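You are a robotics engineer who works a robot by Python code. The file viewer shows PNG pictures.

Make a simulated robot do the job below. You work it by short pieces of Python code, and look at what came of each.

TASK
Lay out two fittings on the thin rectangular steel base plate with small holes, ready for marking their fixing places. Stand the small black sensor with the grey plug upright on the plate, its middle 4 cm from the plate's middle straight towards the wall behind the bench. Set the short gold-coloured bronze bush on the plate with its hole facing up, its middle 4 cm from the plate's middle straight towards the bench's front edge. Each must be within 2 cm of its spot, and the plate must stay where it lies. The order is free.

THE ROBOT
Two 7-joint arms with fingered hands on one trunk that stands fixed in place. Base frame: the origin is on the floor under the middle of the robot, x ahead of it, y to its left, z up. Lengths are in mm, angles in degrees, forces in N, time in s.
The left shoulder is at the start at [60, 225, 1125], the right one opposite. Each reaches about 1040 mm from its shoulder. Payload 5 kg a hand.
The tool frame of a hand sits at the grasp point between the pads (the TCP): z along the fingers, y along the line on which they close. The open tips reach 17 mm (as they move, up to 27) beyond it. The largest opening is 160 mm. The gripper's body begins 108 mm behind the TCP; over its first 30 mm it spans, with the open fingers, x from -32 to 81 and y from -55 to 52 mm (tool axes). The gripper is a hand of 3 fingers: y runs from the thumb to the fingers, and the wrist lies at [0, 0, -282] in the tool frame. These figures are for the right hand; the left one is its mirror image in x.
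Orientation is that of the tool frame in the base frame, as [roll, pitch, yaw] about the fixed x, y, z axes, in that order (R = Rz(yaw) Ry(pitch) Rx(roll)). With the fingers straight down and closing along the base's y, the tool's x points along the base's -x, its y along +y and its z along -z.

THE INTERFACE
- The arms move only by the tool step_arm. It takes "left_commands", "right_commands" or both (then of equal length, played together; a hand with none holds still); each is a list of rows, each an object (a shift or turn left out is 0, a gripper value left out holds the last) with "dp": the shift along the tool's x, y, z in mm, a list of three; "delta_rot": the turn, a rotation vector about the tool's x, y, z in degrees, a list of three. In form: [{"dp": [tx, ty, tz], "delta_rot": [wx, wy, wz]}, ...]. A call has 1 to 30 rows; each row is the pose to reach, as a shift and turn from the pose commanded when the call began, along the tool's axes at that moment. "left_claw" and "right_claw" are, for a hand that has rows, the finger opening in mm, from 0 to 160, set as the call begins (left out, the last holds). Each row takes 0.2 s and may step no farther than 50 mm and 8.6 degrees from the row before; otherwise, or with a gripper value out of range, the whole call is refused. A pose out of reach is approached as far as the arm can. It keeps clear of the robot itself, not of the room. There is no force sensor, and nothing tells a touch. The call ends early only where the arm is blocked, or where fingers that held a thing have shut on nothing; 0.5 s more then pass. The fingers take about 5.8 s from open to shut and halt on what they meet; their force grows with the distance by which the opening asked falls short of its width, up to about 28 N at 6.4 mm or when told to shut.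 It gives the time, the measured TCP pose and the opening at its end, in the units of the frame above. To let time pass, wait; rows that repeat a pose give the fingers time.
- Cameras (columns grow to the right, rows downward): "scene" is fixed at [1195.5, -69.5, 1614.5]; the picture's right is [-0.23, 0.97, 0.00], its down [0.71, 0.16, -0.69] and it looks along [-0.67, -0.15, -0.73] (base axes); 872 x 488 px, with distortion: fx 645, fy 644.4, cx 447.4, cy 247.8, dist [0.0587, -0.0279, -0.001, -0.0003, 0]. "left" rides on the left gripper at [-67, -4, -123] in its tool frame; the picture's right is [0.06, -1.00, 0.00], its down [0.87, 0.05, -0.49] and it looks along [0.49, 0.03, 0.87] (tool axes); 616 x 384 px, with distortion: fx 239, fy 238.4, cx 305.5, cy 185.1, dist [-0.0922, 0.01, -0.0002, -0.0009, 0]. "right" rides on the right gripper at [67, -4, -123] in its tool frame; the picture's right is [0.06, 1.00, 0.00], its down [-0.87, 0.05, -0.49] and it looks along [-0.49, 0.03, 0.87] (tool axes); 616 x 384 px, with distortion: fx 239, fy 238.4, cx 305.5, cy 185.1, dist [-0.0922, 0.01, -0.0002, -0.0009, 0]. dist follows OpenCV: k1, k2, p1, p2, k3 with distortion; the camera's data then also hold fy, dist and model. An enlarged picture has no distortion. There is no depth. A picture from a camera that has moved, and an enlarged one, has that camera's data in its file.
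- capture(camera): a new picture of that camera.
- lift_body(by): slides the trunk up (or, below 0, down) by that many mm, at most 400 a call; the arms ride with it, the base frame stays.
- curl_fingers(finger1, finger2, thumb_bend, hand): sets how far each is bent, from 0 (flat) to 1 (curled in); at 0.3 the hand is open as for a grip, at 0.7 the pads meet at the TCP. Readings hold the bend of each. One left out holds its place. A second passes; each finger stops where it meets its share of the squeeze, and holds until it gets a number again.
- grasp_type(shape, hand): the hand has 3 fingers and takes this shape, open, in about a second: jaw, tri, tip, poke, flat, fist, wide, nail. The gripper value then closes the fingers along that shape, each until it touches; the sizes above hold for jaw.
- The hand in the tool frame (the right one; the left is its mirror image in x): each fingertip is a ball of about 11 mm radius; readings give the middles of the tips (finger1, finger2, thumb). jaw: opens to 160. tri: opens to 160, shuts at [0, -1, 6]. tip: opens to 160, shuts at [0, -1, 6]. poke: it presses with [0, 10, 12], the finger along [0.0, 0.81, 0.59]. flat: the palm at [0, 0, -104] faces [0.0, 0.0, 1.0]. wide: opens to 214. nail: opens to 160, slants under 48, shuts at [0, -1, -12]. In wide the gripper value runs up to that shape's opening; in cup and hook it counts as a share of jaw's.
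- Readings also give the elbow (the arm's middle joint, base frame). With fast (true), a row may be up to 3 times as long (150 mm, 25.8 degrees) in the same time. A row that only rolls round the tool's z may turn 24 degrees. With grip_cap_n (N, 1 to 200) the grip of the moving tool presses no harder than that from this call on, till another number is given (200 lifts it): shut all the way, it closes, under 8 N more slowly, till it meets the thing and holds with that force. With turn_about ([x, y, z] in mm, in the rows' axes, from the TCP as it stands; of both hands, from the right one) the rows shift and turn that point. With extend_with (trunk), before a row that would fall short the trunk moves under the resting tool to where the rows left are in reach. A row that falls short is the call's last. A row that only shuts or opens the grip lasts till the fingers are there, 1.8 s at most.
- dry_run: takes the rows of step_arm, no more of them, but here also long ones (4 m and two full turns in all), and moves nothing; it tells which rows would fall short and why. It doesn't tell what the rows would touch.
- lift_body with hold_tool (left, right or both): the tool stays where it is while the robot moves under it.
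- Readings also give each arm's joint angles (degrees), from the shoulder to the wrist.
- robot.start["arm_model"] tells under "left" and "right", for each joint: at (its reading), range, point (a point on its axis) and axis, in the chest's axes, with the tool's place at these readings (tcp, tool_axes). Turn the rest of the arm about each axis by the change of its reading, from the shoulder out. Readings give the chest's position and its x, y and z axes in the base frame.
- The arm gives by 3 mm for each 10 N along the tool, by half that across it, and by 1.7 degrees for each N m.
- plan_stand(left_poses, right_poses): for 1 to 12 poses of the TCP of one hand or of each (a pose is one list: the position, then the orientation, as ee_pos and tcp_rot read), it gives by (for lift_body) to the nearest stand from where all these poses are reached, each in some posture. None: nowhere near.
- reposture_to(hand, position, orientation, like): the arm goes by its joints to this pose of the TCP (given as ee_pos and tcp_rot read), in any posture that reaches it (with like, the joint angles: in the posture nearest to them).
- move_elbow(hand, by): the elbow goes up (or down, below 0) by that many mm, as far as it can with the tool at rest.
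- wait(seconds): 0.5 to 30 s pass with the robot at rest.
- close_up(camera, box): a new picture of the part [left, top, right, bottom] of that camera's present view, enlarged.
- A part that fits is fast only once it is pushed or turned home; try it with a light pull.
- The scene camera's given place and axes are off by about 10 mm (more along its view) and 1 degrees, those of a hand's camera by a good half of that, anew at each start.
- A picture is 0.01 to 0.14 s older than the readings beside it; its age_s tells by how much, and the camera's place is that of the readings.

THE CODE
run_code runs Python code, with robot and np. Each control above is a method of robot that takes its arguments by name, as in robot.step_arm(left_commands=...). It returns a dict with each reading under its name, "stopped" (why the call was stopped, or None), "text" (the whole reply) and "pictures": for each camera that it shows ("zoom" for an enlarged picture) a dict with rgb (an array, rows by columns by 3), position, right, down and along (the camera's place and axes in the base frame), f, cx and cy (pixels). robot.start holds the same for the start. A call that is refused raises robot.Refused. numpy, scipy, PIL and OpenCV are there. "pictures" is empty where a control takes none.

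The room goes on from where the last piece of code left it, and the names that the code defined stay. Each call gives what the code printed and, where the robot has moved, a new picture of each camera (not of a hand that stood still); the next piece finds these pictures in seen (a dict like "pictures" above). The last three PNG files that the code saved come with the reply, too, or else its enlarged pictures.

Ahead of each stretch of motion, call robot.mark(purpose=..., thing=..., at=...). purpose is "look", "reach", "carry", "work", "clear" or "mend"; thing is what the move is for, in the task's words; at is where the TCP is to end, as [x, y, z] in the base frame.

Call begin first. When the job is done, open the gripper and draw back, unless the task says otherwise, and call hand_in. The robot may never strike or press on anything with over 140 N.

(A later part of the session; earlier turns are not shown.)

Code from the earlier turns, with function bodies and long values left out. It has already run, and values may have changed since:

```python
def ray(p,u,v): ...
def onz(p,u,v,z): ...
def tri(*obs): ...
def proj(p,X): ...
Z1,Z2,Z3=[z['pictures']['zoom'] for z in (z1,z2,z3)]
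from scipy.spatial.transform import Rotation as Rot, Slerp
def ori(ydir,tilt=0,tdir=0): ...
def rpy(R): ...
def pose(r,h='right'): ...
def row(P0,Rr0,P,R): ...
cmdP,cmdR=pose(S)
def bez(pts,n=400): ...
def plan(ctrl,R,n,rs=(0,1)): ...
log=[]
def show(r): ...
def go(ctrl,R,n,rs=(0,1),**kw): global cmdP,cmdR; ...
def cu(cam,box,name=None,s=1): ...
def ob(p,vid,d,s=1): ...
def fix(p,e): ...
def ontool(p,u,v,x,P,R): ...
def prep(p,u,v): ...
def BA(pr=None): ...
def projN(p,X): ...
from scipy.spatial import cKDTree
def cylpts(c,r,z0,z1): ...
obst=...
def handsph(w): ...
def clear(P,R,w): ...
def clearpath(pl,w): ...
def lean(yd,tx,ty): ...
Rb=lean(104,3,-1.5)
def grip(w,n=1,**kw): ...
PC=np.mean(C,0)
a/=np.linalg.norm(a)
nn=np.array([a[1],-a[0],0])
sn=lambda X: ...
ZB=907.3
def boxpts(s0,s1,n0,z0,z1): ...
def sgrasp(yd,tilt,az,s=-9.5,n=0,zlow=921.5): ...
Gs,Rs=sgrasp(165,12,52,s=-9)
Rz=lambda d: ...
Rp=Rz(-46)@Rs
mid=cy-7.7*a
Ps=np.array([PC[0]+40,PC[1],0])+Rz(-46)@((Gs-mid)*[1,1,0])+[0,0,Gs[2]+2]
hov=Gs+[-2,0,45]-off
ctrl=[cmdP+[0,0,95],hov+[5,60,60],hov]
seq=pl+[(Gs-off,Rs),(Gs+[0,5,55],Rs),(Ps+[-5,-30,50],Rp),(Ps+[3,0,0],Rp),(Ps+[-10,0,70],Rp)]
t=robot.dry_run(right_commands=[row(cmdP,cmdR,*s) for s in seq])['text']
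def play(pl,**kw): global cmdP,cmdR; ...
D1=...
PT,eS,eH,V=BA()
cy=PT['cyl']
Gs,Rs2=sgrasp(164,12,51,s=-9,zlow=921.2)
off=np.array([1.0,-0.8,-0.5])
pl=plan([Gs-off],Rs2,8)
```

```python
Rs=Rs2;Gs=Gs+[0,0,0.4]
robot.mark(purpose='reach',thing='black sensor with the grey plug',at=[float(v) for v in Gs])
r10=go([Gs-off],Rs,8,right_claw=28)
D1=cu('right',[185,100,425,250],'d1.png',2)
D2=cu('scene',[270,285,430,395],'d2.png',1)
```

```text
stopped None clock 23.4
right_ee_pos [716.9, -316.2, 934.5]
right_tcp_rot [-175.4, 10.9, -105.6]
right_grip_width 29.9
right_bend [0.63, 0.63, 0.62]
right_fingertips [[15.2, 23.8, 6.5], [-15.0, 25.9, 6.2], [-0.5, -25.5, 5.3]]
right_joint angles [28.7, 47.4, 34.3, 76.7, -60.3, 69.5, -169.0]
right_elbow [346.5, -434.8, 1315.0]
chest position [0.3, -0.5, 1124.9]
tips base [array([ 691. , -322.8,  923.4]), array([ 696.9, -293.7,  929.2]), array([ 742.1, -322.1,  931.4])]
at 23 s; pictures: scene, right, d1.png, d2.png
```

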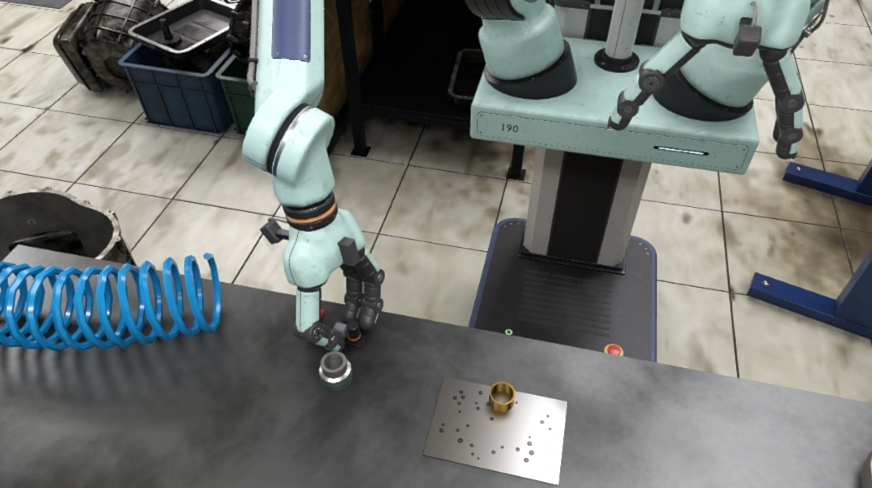

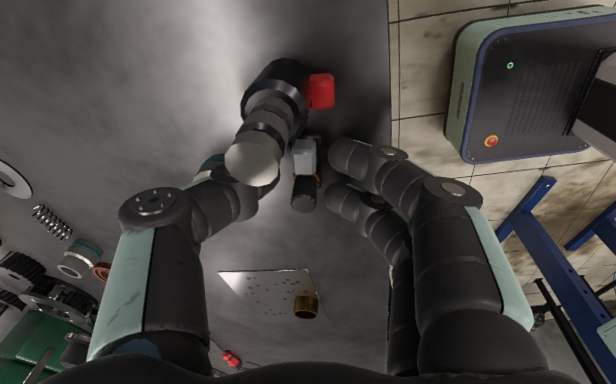

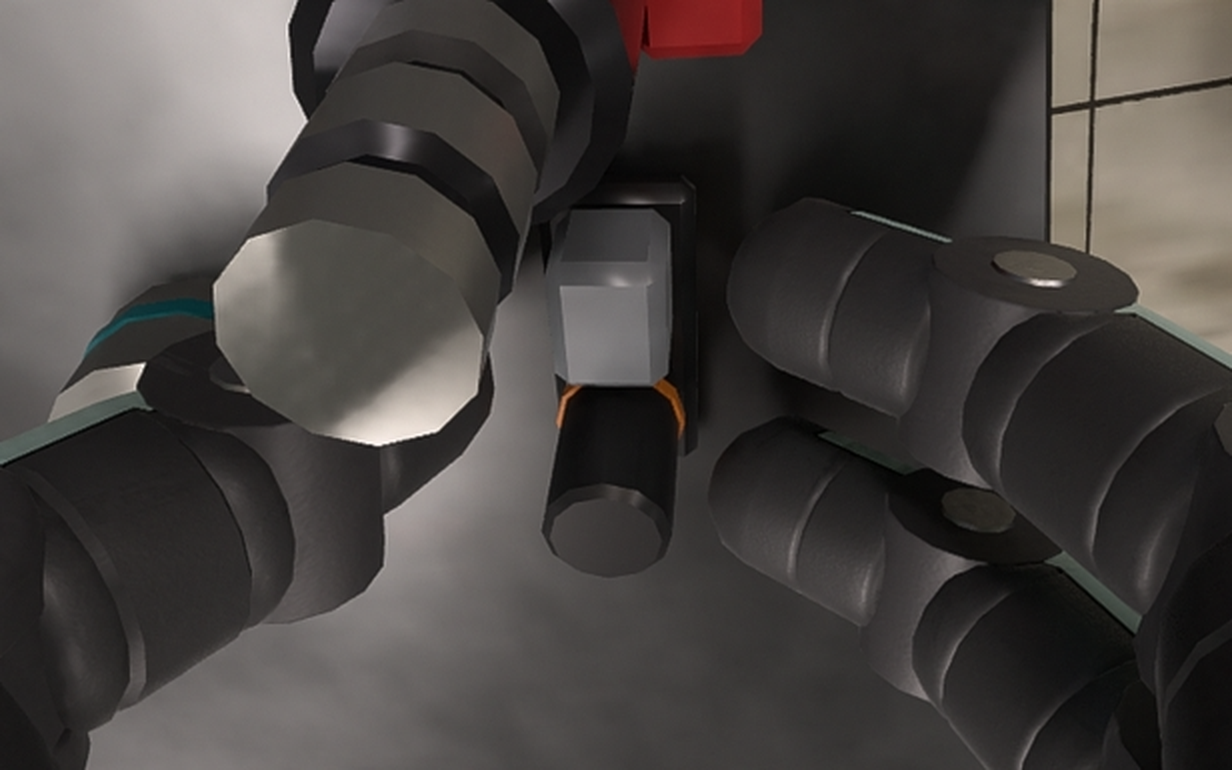

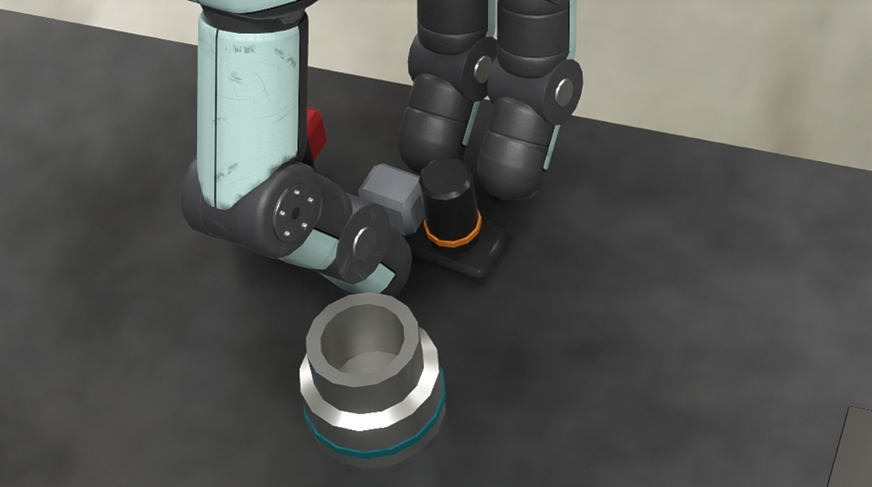

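```python
tg=cmdP+[0,0,-2.2]-0.8*a
r11=play([(tg,Rs)]*5,right_claw=0,grip_cap_n=8)
D1=cu('right',[185,100,425,250],'d1.png',2)
D2=cu('scene',[270,285,430,395],'d2.png',1)
```

```text
stopped None clock 24.8
right_ee_pos [714.8, -314.8, 931.8]
right_tcp_rot [-175.4, 10.8, -105.7]
right_grip_width 14.0
right_bend [0.67, 0.67, 0.67]
right_fingertips [[15.4, 17.1, 4.9], [-15.9, 16.3, 6.6], [0.4, -17.4, 3.4]]
right_joint angles [28.7, 47.5, 34.2, 76.7, -60.3, 69.4, -169.0]
right_elbow [349.5, -433.5, 1312.9]
chest position [0.3, -0.4, 1124.8]
tips base [array([ 695. , -323.7,  922.8]), array([ 704.3, -294.1,  927. ]), array([ 731.8, -319.6,  929.8])]
at 25 s; pictures: scene, right, d1.png, d2.png
```

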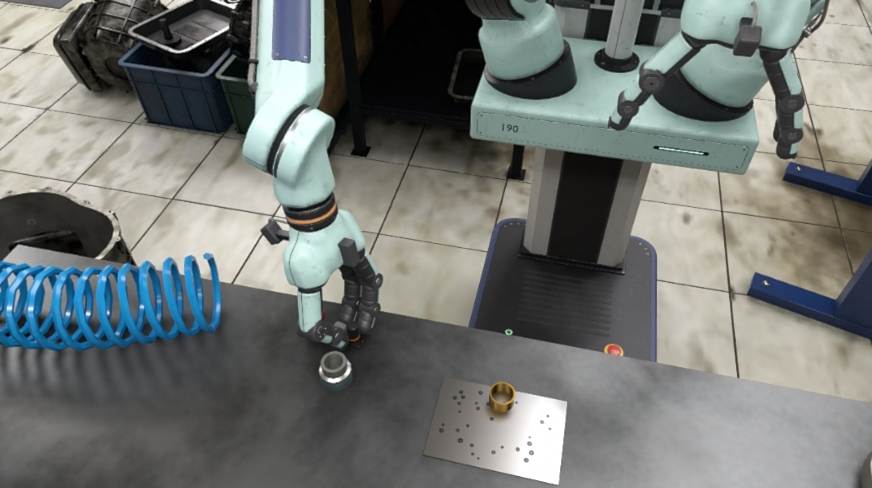

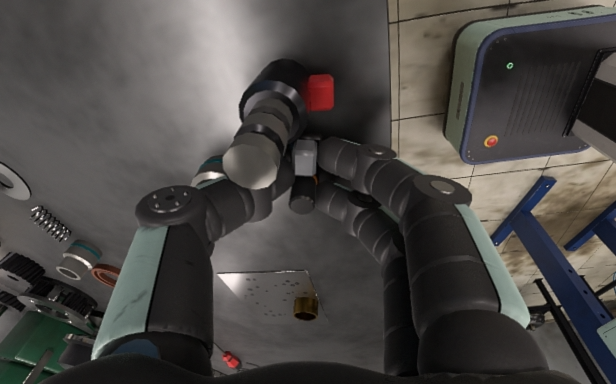

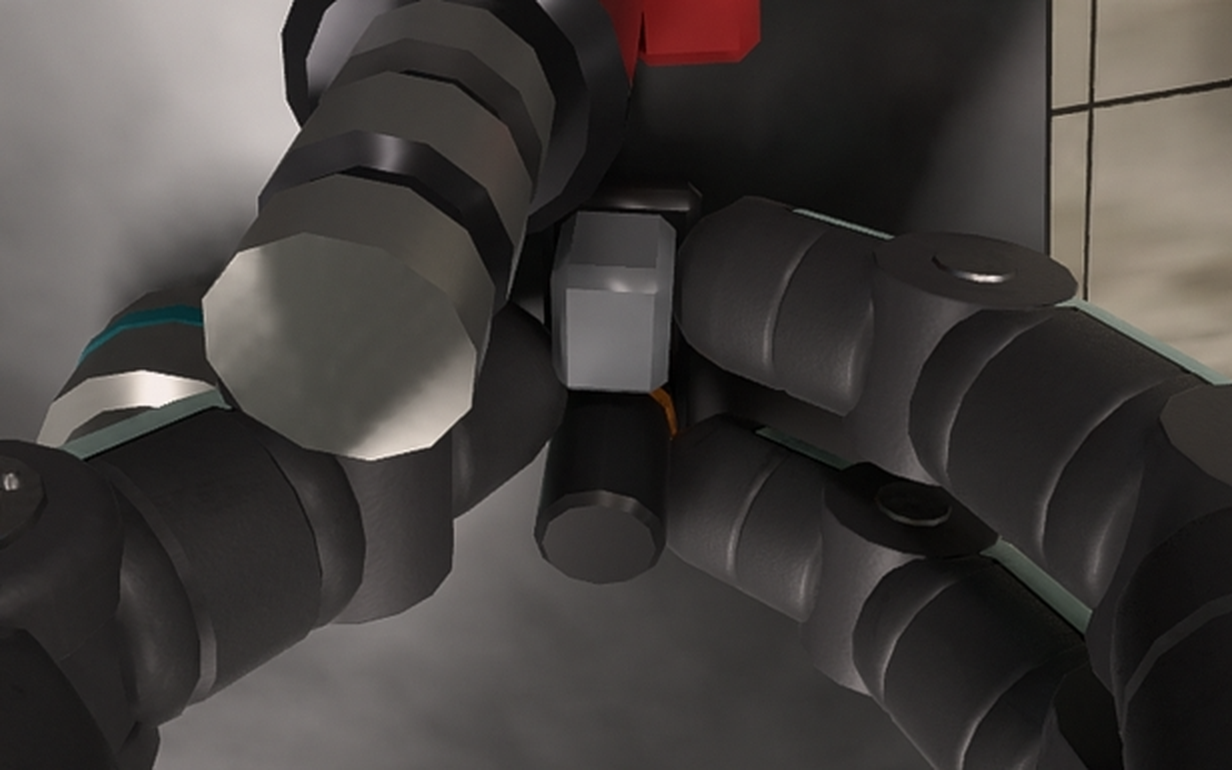

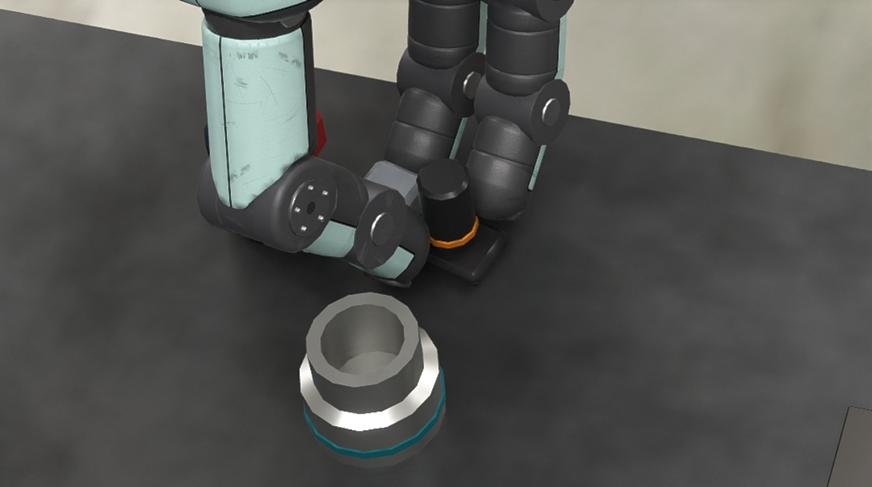

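```python
c=robot.capture(camera='right');print(c['text'])
D1=cu('right',[185,100,425,250],'d1.png',2)
D2=cu('scene',[270,285,430,395],'d2.png',1)
```

```text
taken
at 25 s; pictures: d1.png, d2.png
```

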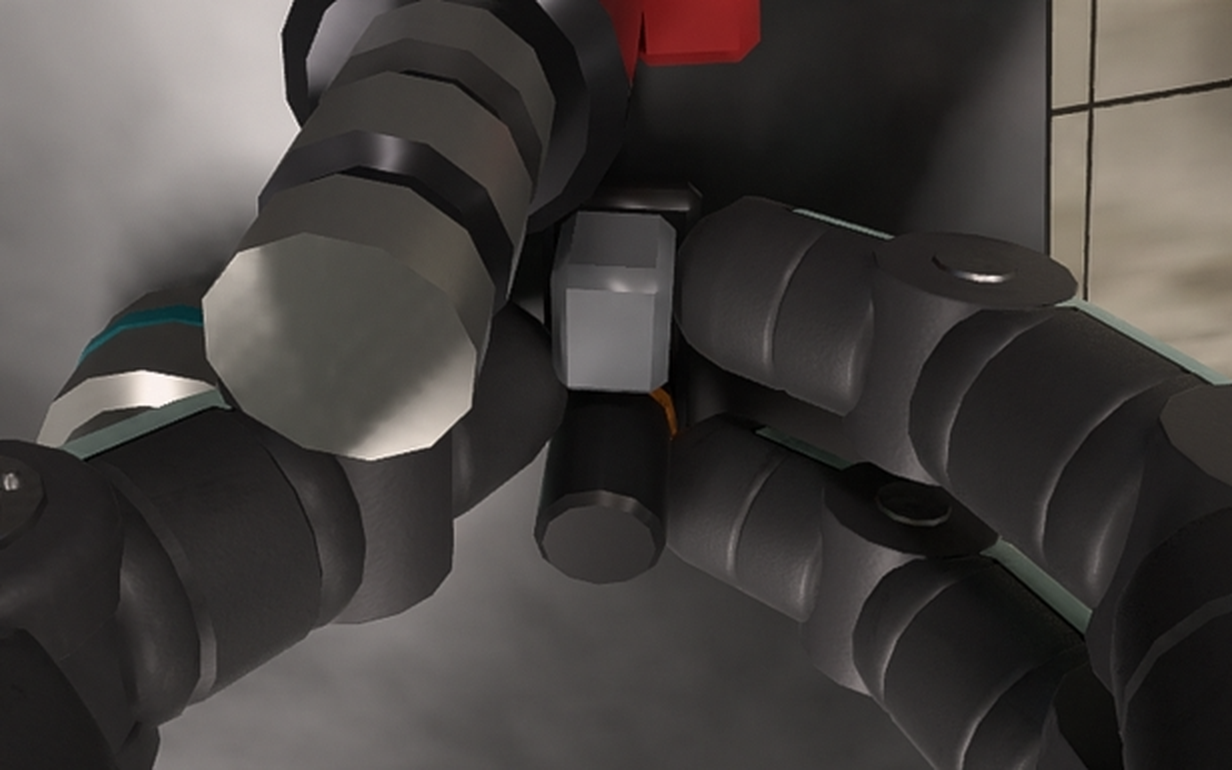

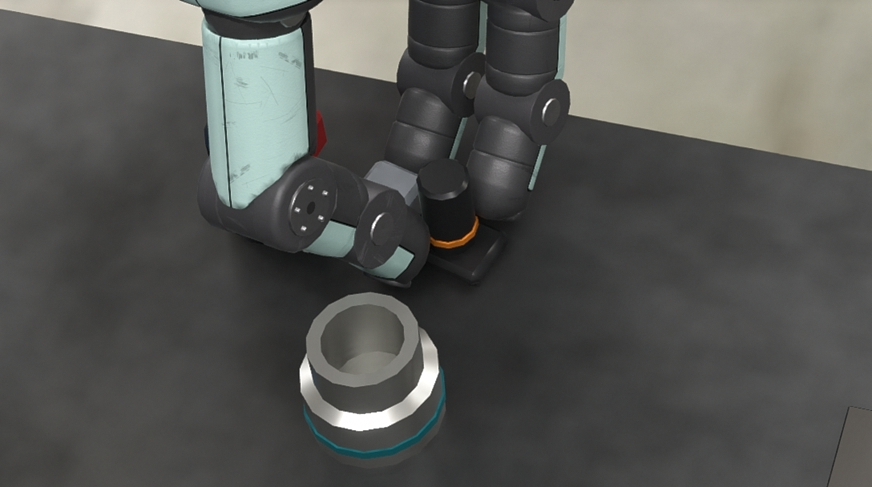

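```python
pickS=cmdP.copy()
robot.mark(purpose='carry',thing='black sensor with the grey plug',at=[float(v) for v in Ps])
r12=go([cmdP+[0,0,12],cmdP+[0,4,22]],Rs,5)
D1=cu('right',[185,100,425,250],'d1.png',2)
D2=cu('scene',[270,275,430,385],'d2.png',1)
```

```text
stopped None clock 26.1
right_ee_pos [717.6, -311.9, 950.6]
right_tcp_rot [-175.3, 11.0, -105.3]
right_grip_width 13.6
right_bend [0.67, 0.67, 0.67]
right_fingertips [[15.4, 17.1, 4.9], [-15.9, 16.3, 6.6], [0.0, -15.6, 3.2]]
right_joint angles [27.9, 46.1, 34.5, 76.4, -59.8, 71.1, -169.6]
right_elbow [346.0, -430.1, 1319.5]
chest position [0.6, -0.6, 1124.8]
tips base [array([ 697.9, -320.9,  941.5]), array([ 707. , -291.2,  945.9]), array([ 732.9, -315.7,  948.7])]
at 26 s; pictures: scene, right, d1.png, d2.png
```

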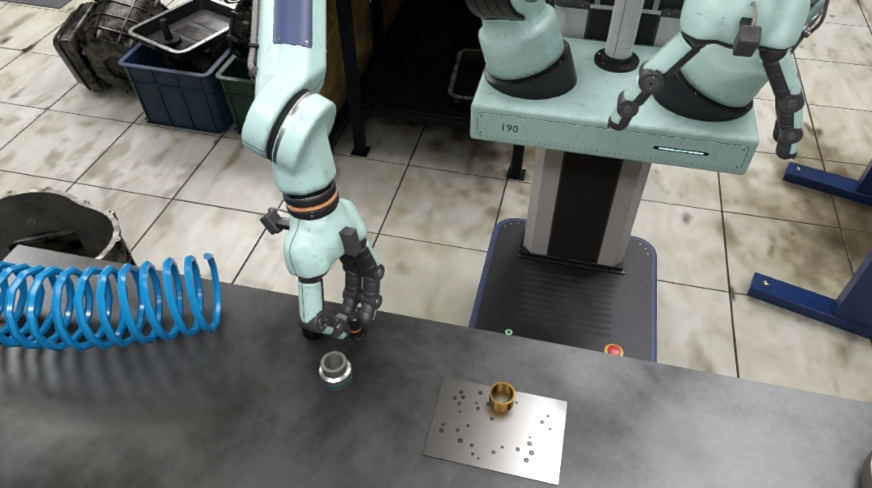

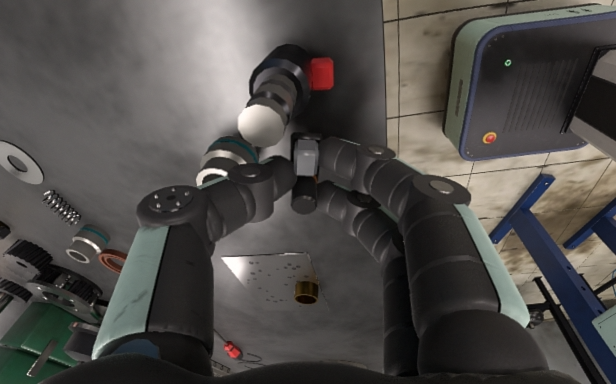

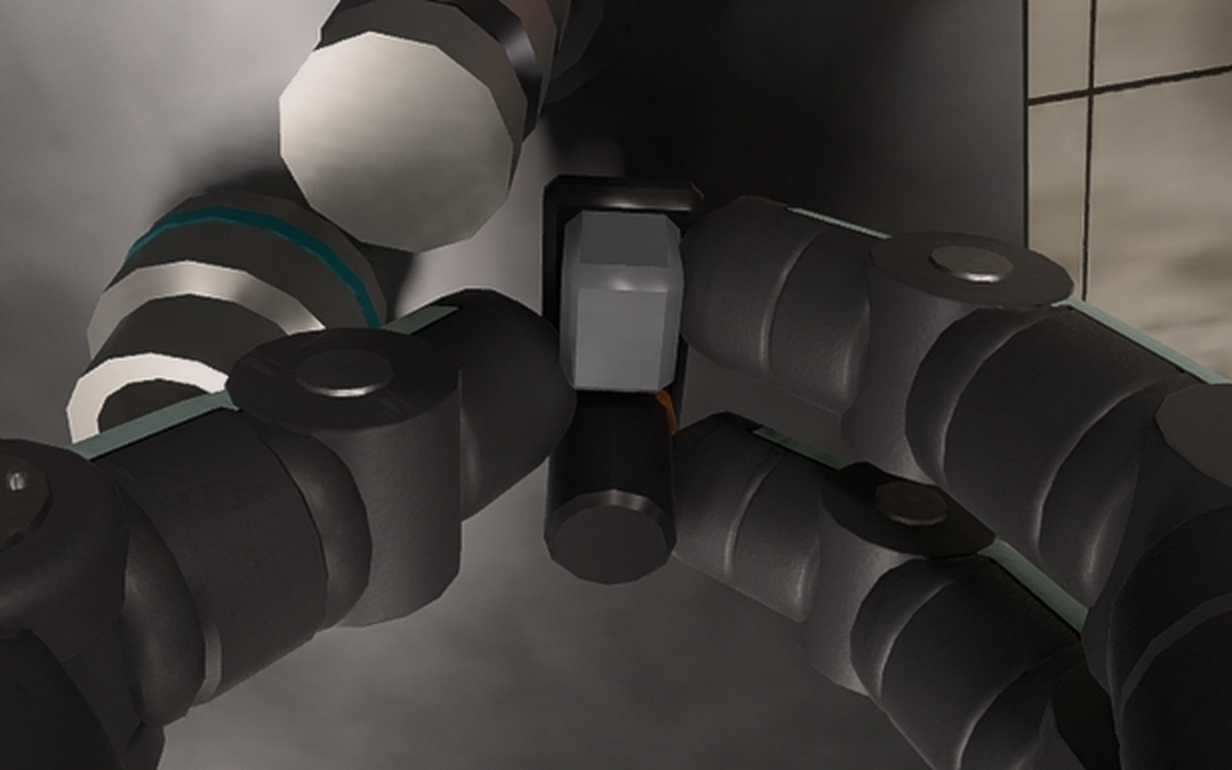

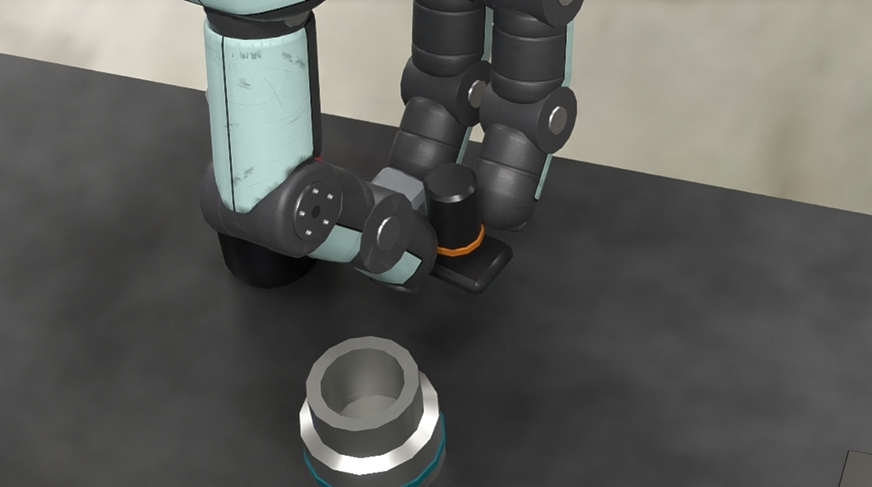

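```python
obst.pop('sensor',None)
zp=PT['h5'][2];C=[onz(fix(Z2,eS),*uv,zp) for uv in [(221,47),(714,145),(678,473),(138,356)]];PC=np.mean(C,0);print(PC)
Rp=Rz(-46)@Rs
placeS=np.array([PC[0]+40-3,PC[1]-0.3,pickS[2]+3])
ctrl=[cmdP+[0,25,55],placeS+[-10,-70,85],placeS+[0,0,12]]
pl=plan(ctrl,Rp,18,(0.12,0.92));print(clearpath(pl,14),[p for p,_ in pl])
t=robot.dry_run(right_commands=[row(cmdP,cmdR,*s) for s in pl+[(placeS+[3,0,0],Rp)]])['text'];print(t)
print(clear(placeS,Rp,40))
if t.startswith('every') and min(clearpath(pl,14).values())>15:
    robot.mark(purpose='carry',thing='black sensor with the grey plug',at=[float(v) for v in placeS])
    r13=play(pl)
    E1=cu('right',[165,60,455,250],'e1.png',2)
    E2=cu('scene',[415,370,585,488],'e2.png',2)
```

```text
[802.9 -96.7 909.8]
{'coil': 126.7, 'valve': 24.3, 'steel': 18.3, 'bush': 26.3} [array([ 715.9, -311. ,  954.2]), array([ 716.5, -307.9,  959.6]), array([ 719. , -301.8,  967.3]), array([ 724.3, -292.3,  975.9]), array([ 732.6, -279.5,  983.7]), array([ 743.3, -264.1,  990.1]), array([ 755.9, -246.7,  994.4]), array([ 769.5, -227.9,  996.6]), array([ 783.4, -208.2,  996.4]), array([ 796.8, -188.3,  993.9]), array([ 809.1, -169. ,  989.2]), array([ 819.5, -150.9,  982.5]), array([ 827.6, -134.7,  974.5]), array([ 833.4, -121.1,  965.9]), array([ 837. , -110.4,  957.8]), array([ 838.9, -102.9,  951.1]), array([839.7, -98.5, 946.8]), array([839.9, -97. , 945.3])]
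every row is in reach
right fingertips at the last pose, as now bent (base frame): [[825.0, -89.0, 923.0], [851.0, -76.0, 928.0], [853.0, -112.0, 930.0]]
{'coil': 324.6, 'valve': 225.6, 'steel': 150.7, 'bush': 23.4}
stopped None clock 30.0
right_ee_pos [841.9, -98.1, 944.7]
right_tcp_rot [-174.9, 11.2, -151.6]
right_grip_width 13.3
right_bend [0.68, 0.68, 0.67]
right_fingertips [[15.1, 15.7, 4.3], [-15.9, 16.3, 6.6], [0.0, -15.6, 3.2]]
right_joint angles [-5.2, 69.2, 20.8, 38.8, -67.4, 82.7, -117.9]
right_elbow [445.1, -214.9, 1245.2]
chest position [0.7, -0.5, 1124.3]
tips base [array([822.6, -91.2, 936.2]), array([849.5, -76.2, 939.9]), array([ 849.7, -111.9,  942.9])]
at 30 s; pictures: scene, right, e1.png, e2.png
```

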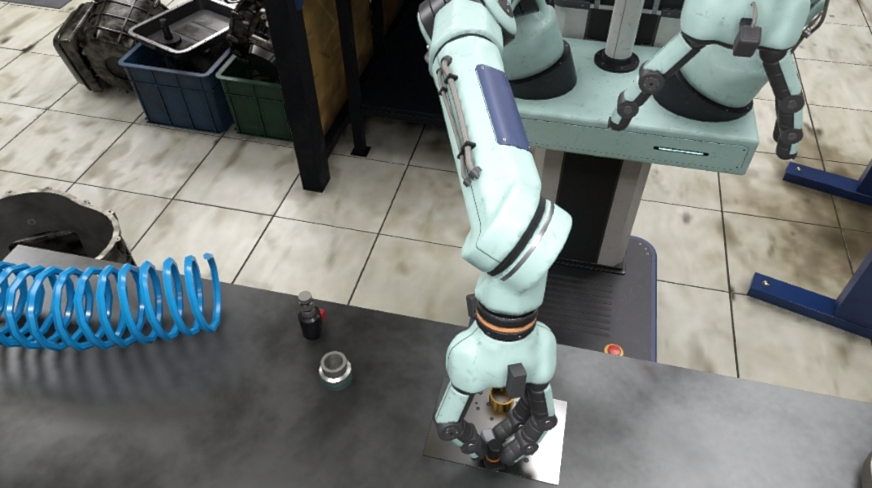

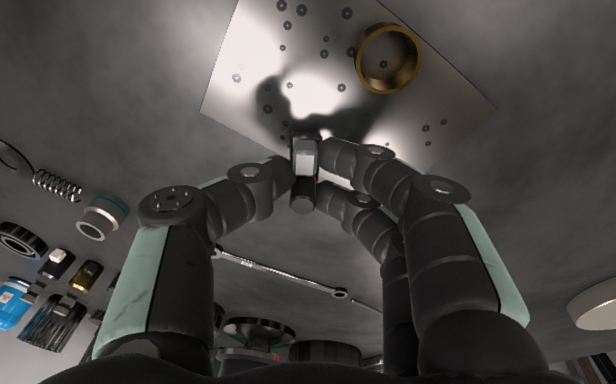

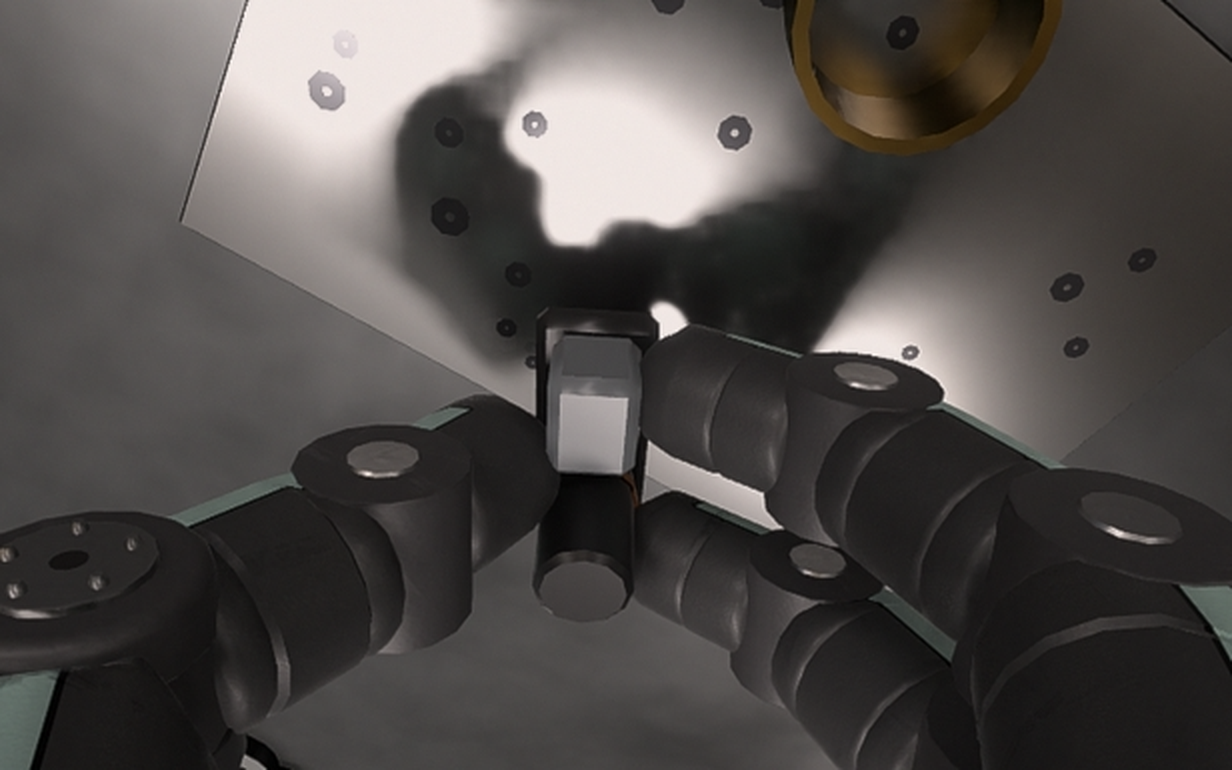

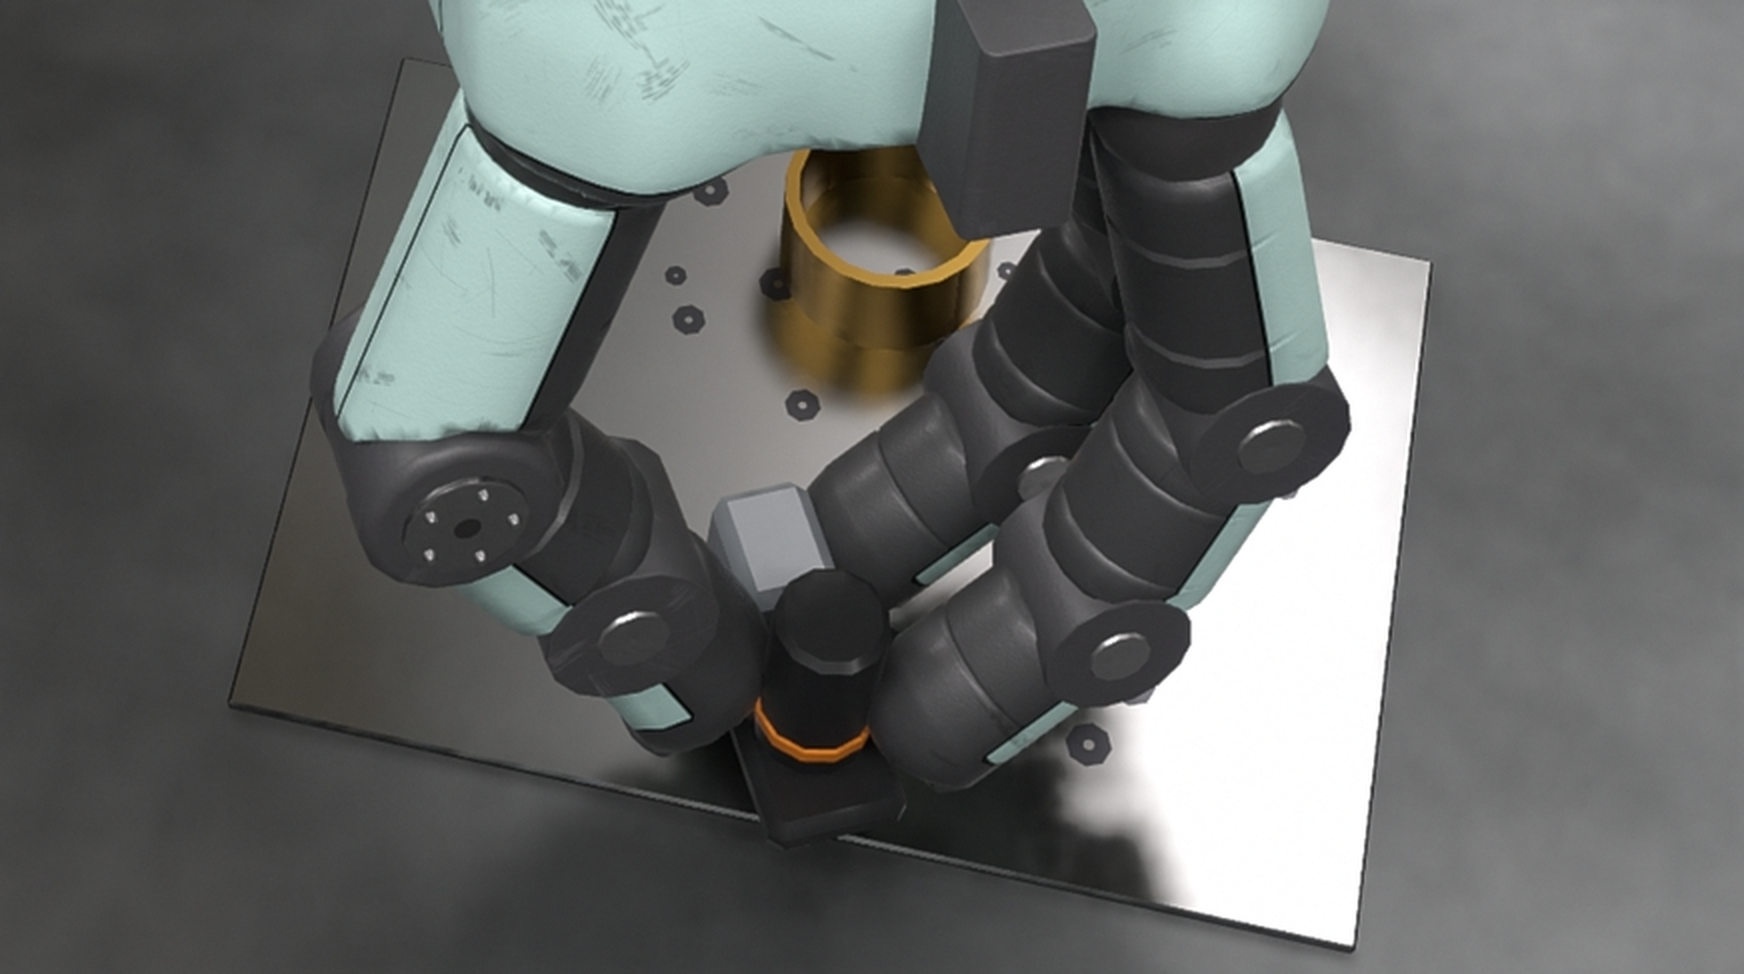

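```python
ob(E1,5,dict(h1=(327,91),h2=(346,44),h5=(735,132.5),h6=(450,216.5),h8=(1142,260),c3=(181,222)),2)
PT,eS,eH,V=BA()
zp=PT['h5'][2];C=[onz(fix(Z2,eS),*uv,zp) for uv in [(221,47),(714,145),(678,473),(138,356)]];PC=np.mean(C,0);print(PC)
e1=fix(E1,eH+V[5]);e2=fix(E2,eS)
ct=tri((e1,583/2,590/2),(e2,833/2,616/2));pt=tri((e1,593/2,434/2),(e2,773/2,538/2));print(ct,pt)
print([tri((e1,p[0]/2,p[1]/2),(e2,q[0]/2,q[1]/2)) for p,q in [((561,395),(724,500)),((627,398),(790,485)),((559,470),(756,591))]])
print('flange end',[onz(e2,u/2,v/2,ct[0][2]-33) for u,v in [(778,838),(905,805)]])
print('ring',onz(e2,813/2,712/2,ct[0][2]-25))
```

```text
cost 10.964924218642565 scene [-1.94, -7.89, -8.27, 0.56, 0.22, -0.06] hand [-0.14, 0.4, -4.05, -0.29, 0.49, 0.17] J [ 15.3 -65.5 -52.7  12.9 -45.1 -17.4  12.   62.5 -51.7  11.3  52.2 -11.5]
[[-0.  -0.3  0.2  0.  -0.   0. ]
 [ 0.6  0.7  0.4 -0.   0.  -0. ]
 [ 0.   0.  -0.3  0.  -0.   0. ]
 [-0.   0.1 -0.3 -0.   0.   0. ]
 [-0.1 -0.7 -0.3  0.   0.  -0. ]
 [ 0.3 -0.3  0.   0.   0.  -0. ]]
bush [ 782.2 -422.1  925.7] [0.6 0.6 1.1]
c0 [ 748.6 -176.5  910. ] [0.6 0.7 1. ]
c2 [857.3 -17.1 910. ] [0.7 0.8 1. ]
c3 [ 857.6 -176.2  910. ] [0.6 0.7 1. ]
cyl [ 719.8 -306.3  944.2] [0.5 0.6 1. ]
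plug [ 716.4 -326.1  930.3] [0.6 0.6 1.1]
steel [ 779.  -310.6  944. ] [0.5 0.6 1. ]
valve [ 718.3 -366.3  986. ] [0.5 0.6 1. ]
[803.1 -96.8 910.1]
(array([849.9, -93.7, 956.9]), [0.0, 0.0]) (array([ 833.1, -103.9,  943. ]), [0.3, 0.3])
[(array([ 829.3, -111.6,  943.6]), [0.3, 0.3]), (array([ 824.6, -103.1,  942.9]), [0.3, 0.3]), (array([ 841.7, -104.8,  943.5]), [0.3, 0.3])]
flange end [array([866.6, -96.5, 923.9]), array([858.1, -80.4, 923.9])]
ring [851.6 -94.8 931.9]
at 30 s; pictures: none, as the robot has not moved
```

```python
robot.mark(purpose='carry',thing='black sensor with the grey plug',at=[837.5,-96.6,933.5])
r14=go([cmdP+[-4.5,1.5,-2],cmdP+[-4.5,1.5,-11.8]],Rp,6)
E1=cu('right',[165,60,455,250],'e1.png',2)
E2=cu('scene',[415,370,585,488],'e2.png',2)
```

```text
stopped None clock 31.2
right_ee_pos [835.8, -95.5, 933.2]
right_tcp_rot [-175.5, 11.3, -151.6]
right_grip_width 13.3
right_bend [0.68, 0.68, 0.67]
right_fingertips [[15.1, 15.7, 4.3], [-15.1, 15.5, 6.0], [0.3, -17.0, 4.2]]
right_joint angles [-4.3, 68.6, 21.3, 42.3, -67.0, 80.0, -115.5]
right_elbow [443.5, -221.9, 1247.0]
chest position [0.4, -0.5, 1124.3]
tips base [array([816.4, -88.6, 924.8]), array([842.9, -74.6, 929.1]), array([ 844.3, -110.6,  930.3])]
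at 31 s; pictures: scene, right, e1.png, e2.png
```

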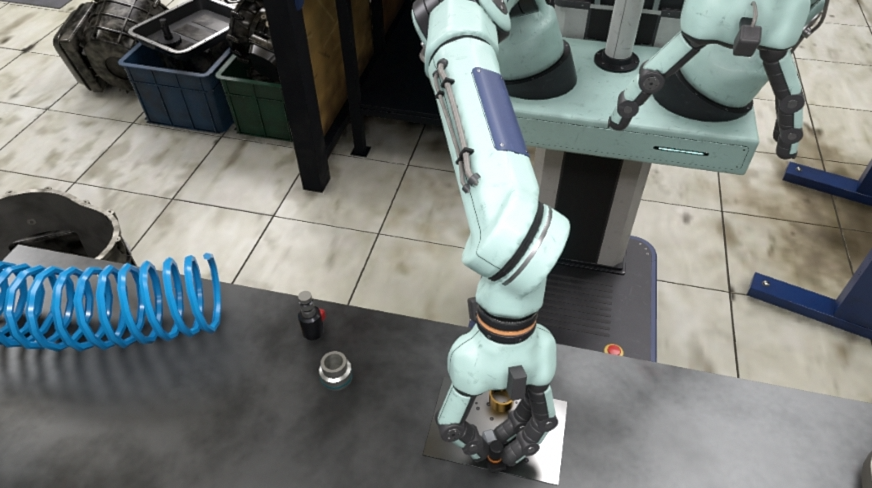

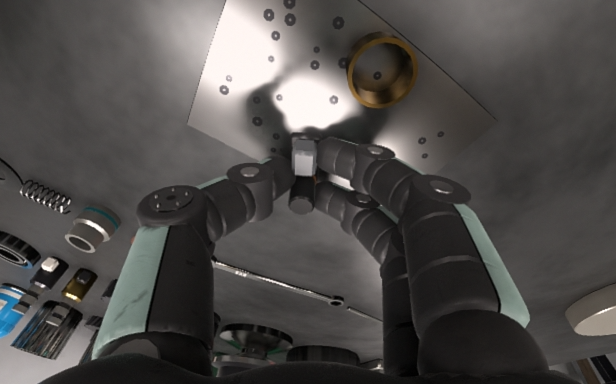

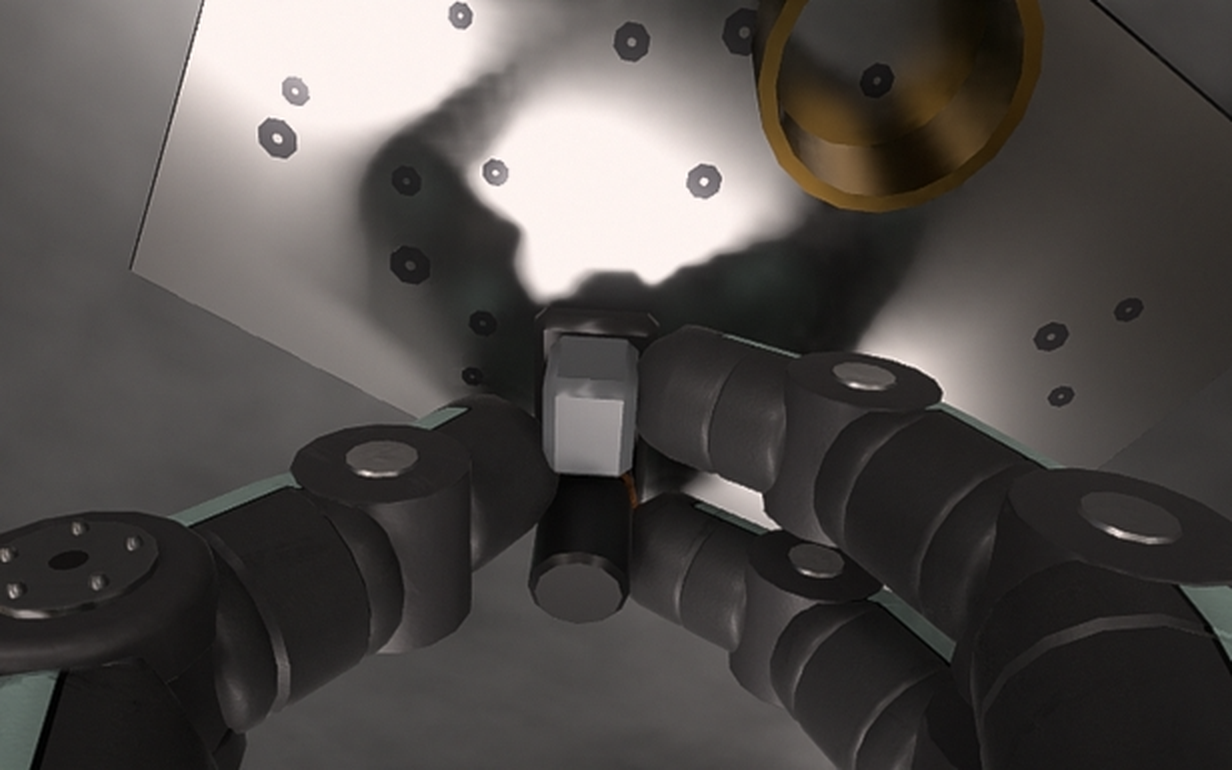

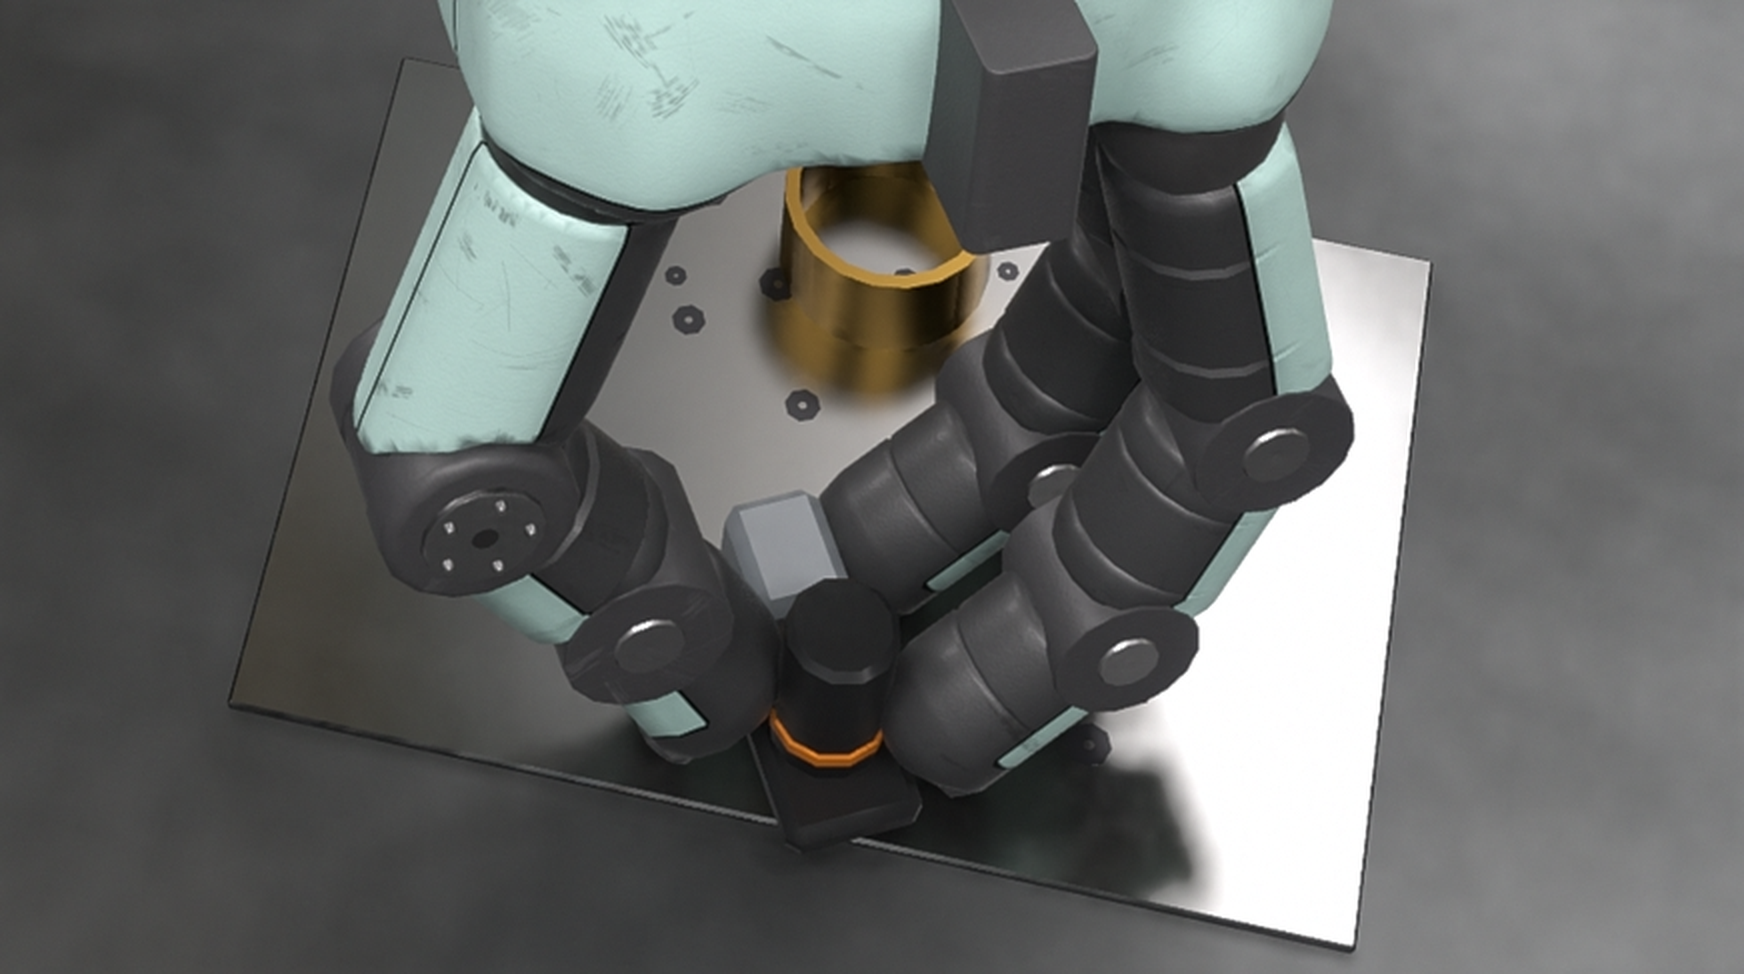

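```python
robot.mark(purpose='clear',thing='black sensor with the grey plug',at=[735,-190,1070])
r15=grip(38)
ctrl=[cmdP+[-10,-1,70],cmdP+[-20,-5,115],[735,-190,1070]]
pl=plan(ctrl,Rp,13)
obst['sensor']=cKDTree(np.r_[cylpts([845,-92.5],8,912,946),cylpts([828,-102.5],9,912,932)])
print(clearpath(pl,38))
t=robot.dry_run(right_commands=[row(cmdP,cmdR,*s) for s in pl])['text'];print(t)
if t.startswith('every') and r15['right_grip_width']>32 and min(clearpath(pl,38).values())>4:
    r16=play(pl,right_claw=70)
F2=cu('scene',[415,370,585,488],'f2.png',2)
F1=cu('scene',[225,275,385,405],'f1.png',1)
```

```text
stopped None clock 32.9
right_ee_pos [837.4, -96.4, 935.5]
right_tcp_rot [-175.6, 11.3, -151.6]
right_grip_width 41.8
right_bend [0.58, 0.61, 0.61]
right_fingertips [[14.8, 36.6, 5.0], [-15.4, 28.8, 6.1], [-0.3, -31.5, 6.0]]
right_joint angles [-4.3, 68.6, 21.3, 41.7, -66.8, 80.5, -116.1]
right_elbow [443.5, -221.9, 1247.0]
chest position [0.2, -0.6, 1124.3]
tips base [array([808.8, -70.8, 925. ]), array([838.7, -63.6, 930.4]), array([ 853.4, -124. ,  932.1])]
{'coil': 235.8, 'valve': 154.1, 'steel': 137.6, 'bush': 20.4, 'sensor': 8.4}
every row is in reach
right fingertips at the last pose, as now bent (base frame): [[708.0, -165.0, 1058.0], [737.0, -158.0, 1064.0], [752.0, -218.0, 1067.0]]
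stopped None clock 35.9
right_ee_pos [737.1, -190.1, 1068.8]
right_tcp_rot [-175.0, 11.3, -151.5]
right_grip_width 70.2
right_bend [0.52, 0.53, 0.53]
right_fingertips [[14.3, 46.2, 6.6], [-14.8, 45.5, 5.7], [0.7, -47.3, 4.8]]
right_joint angles [4.7, 41.0, 24.9, 72.3, -63.4, 79.1, -113.2]
right_elbow [350.2, -329.1, 1384.5]
chest position [1.8, -1.5, 1124.6]
tips base [array([ 704.9, -155.9, 1055.6]), array([ 730.1, -142.9, 1062.2]), array([ 759.3, -232.1, 1068. ])]
at 36 s; pictures: scene, right, f2.png, f1.png
```

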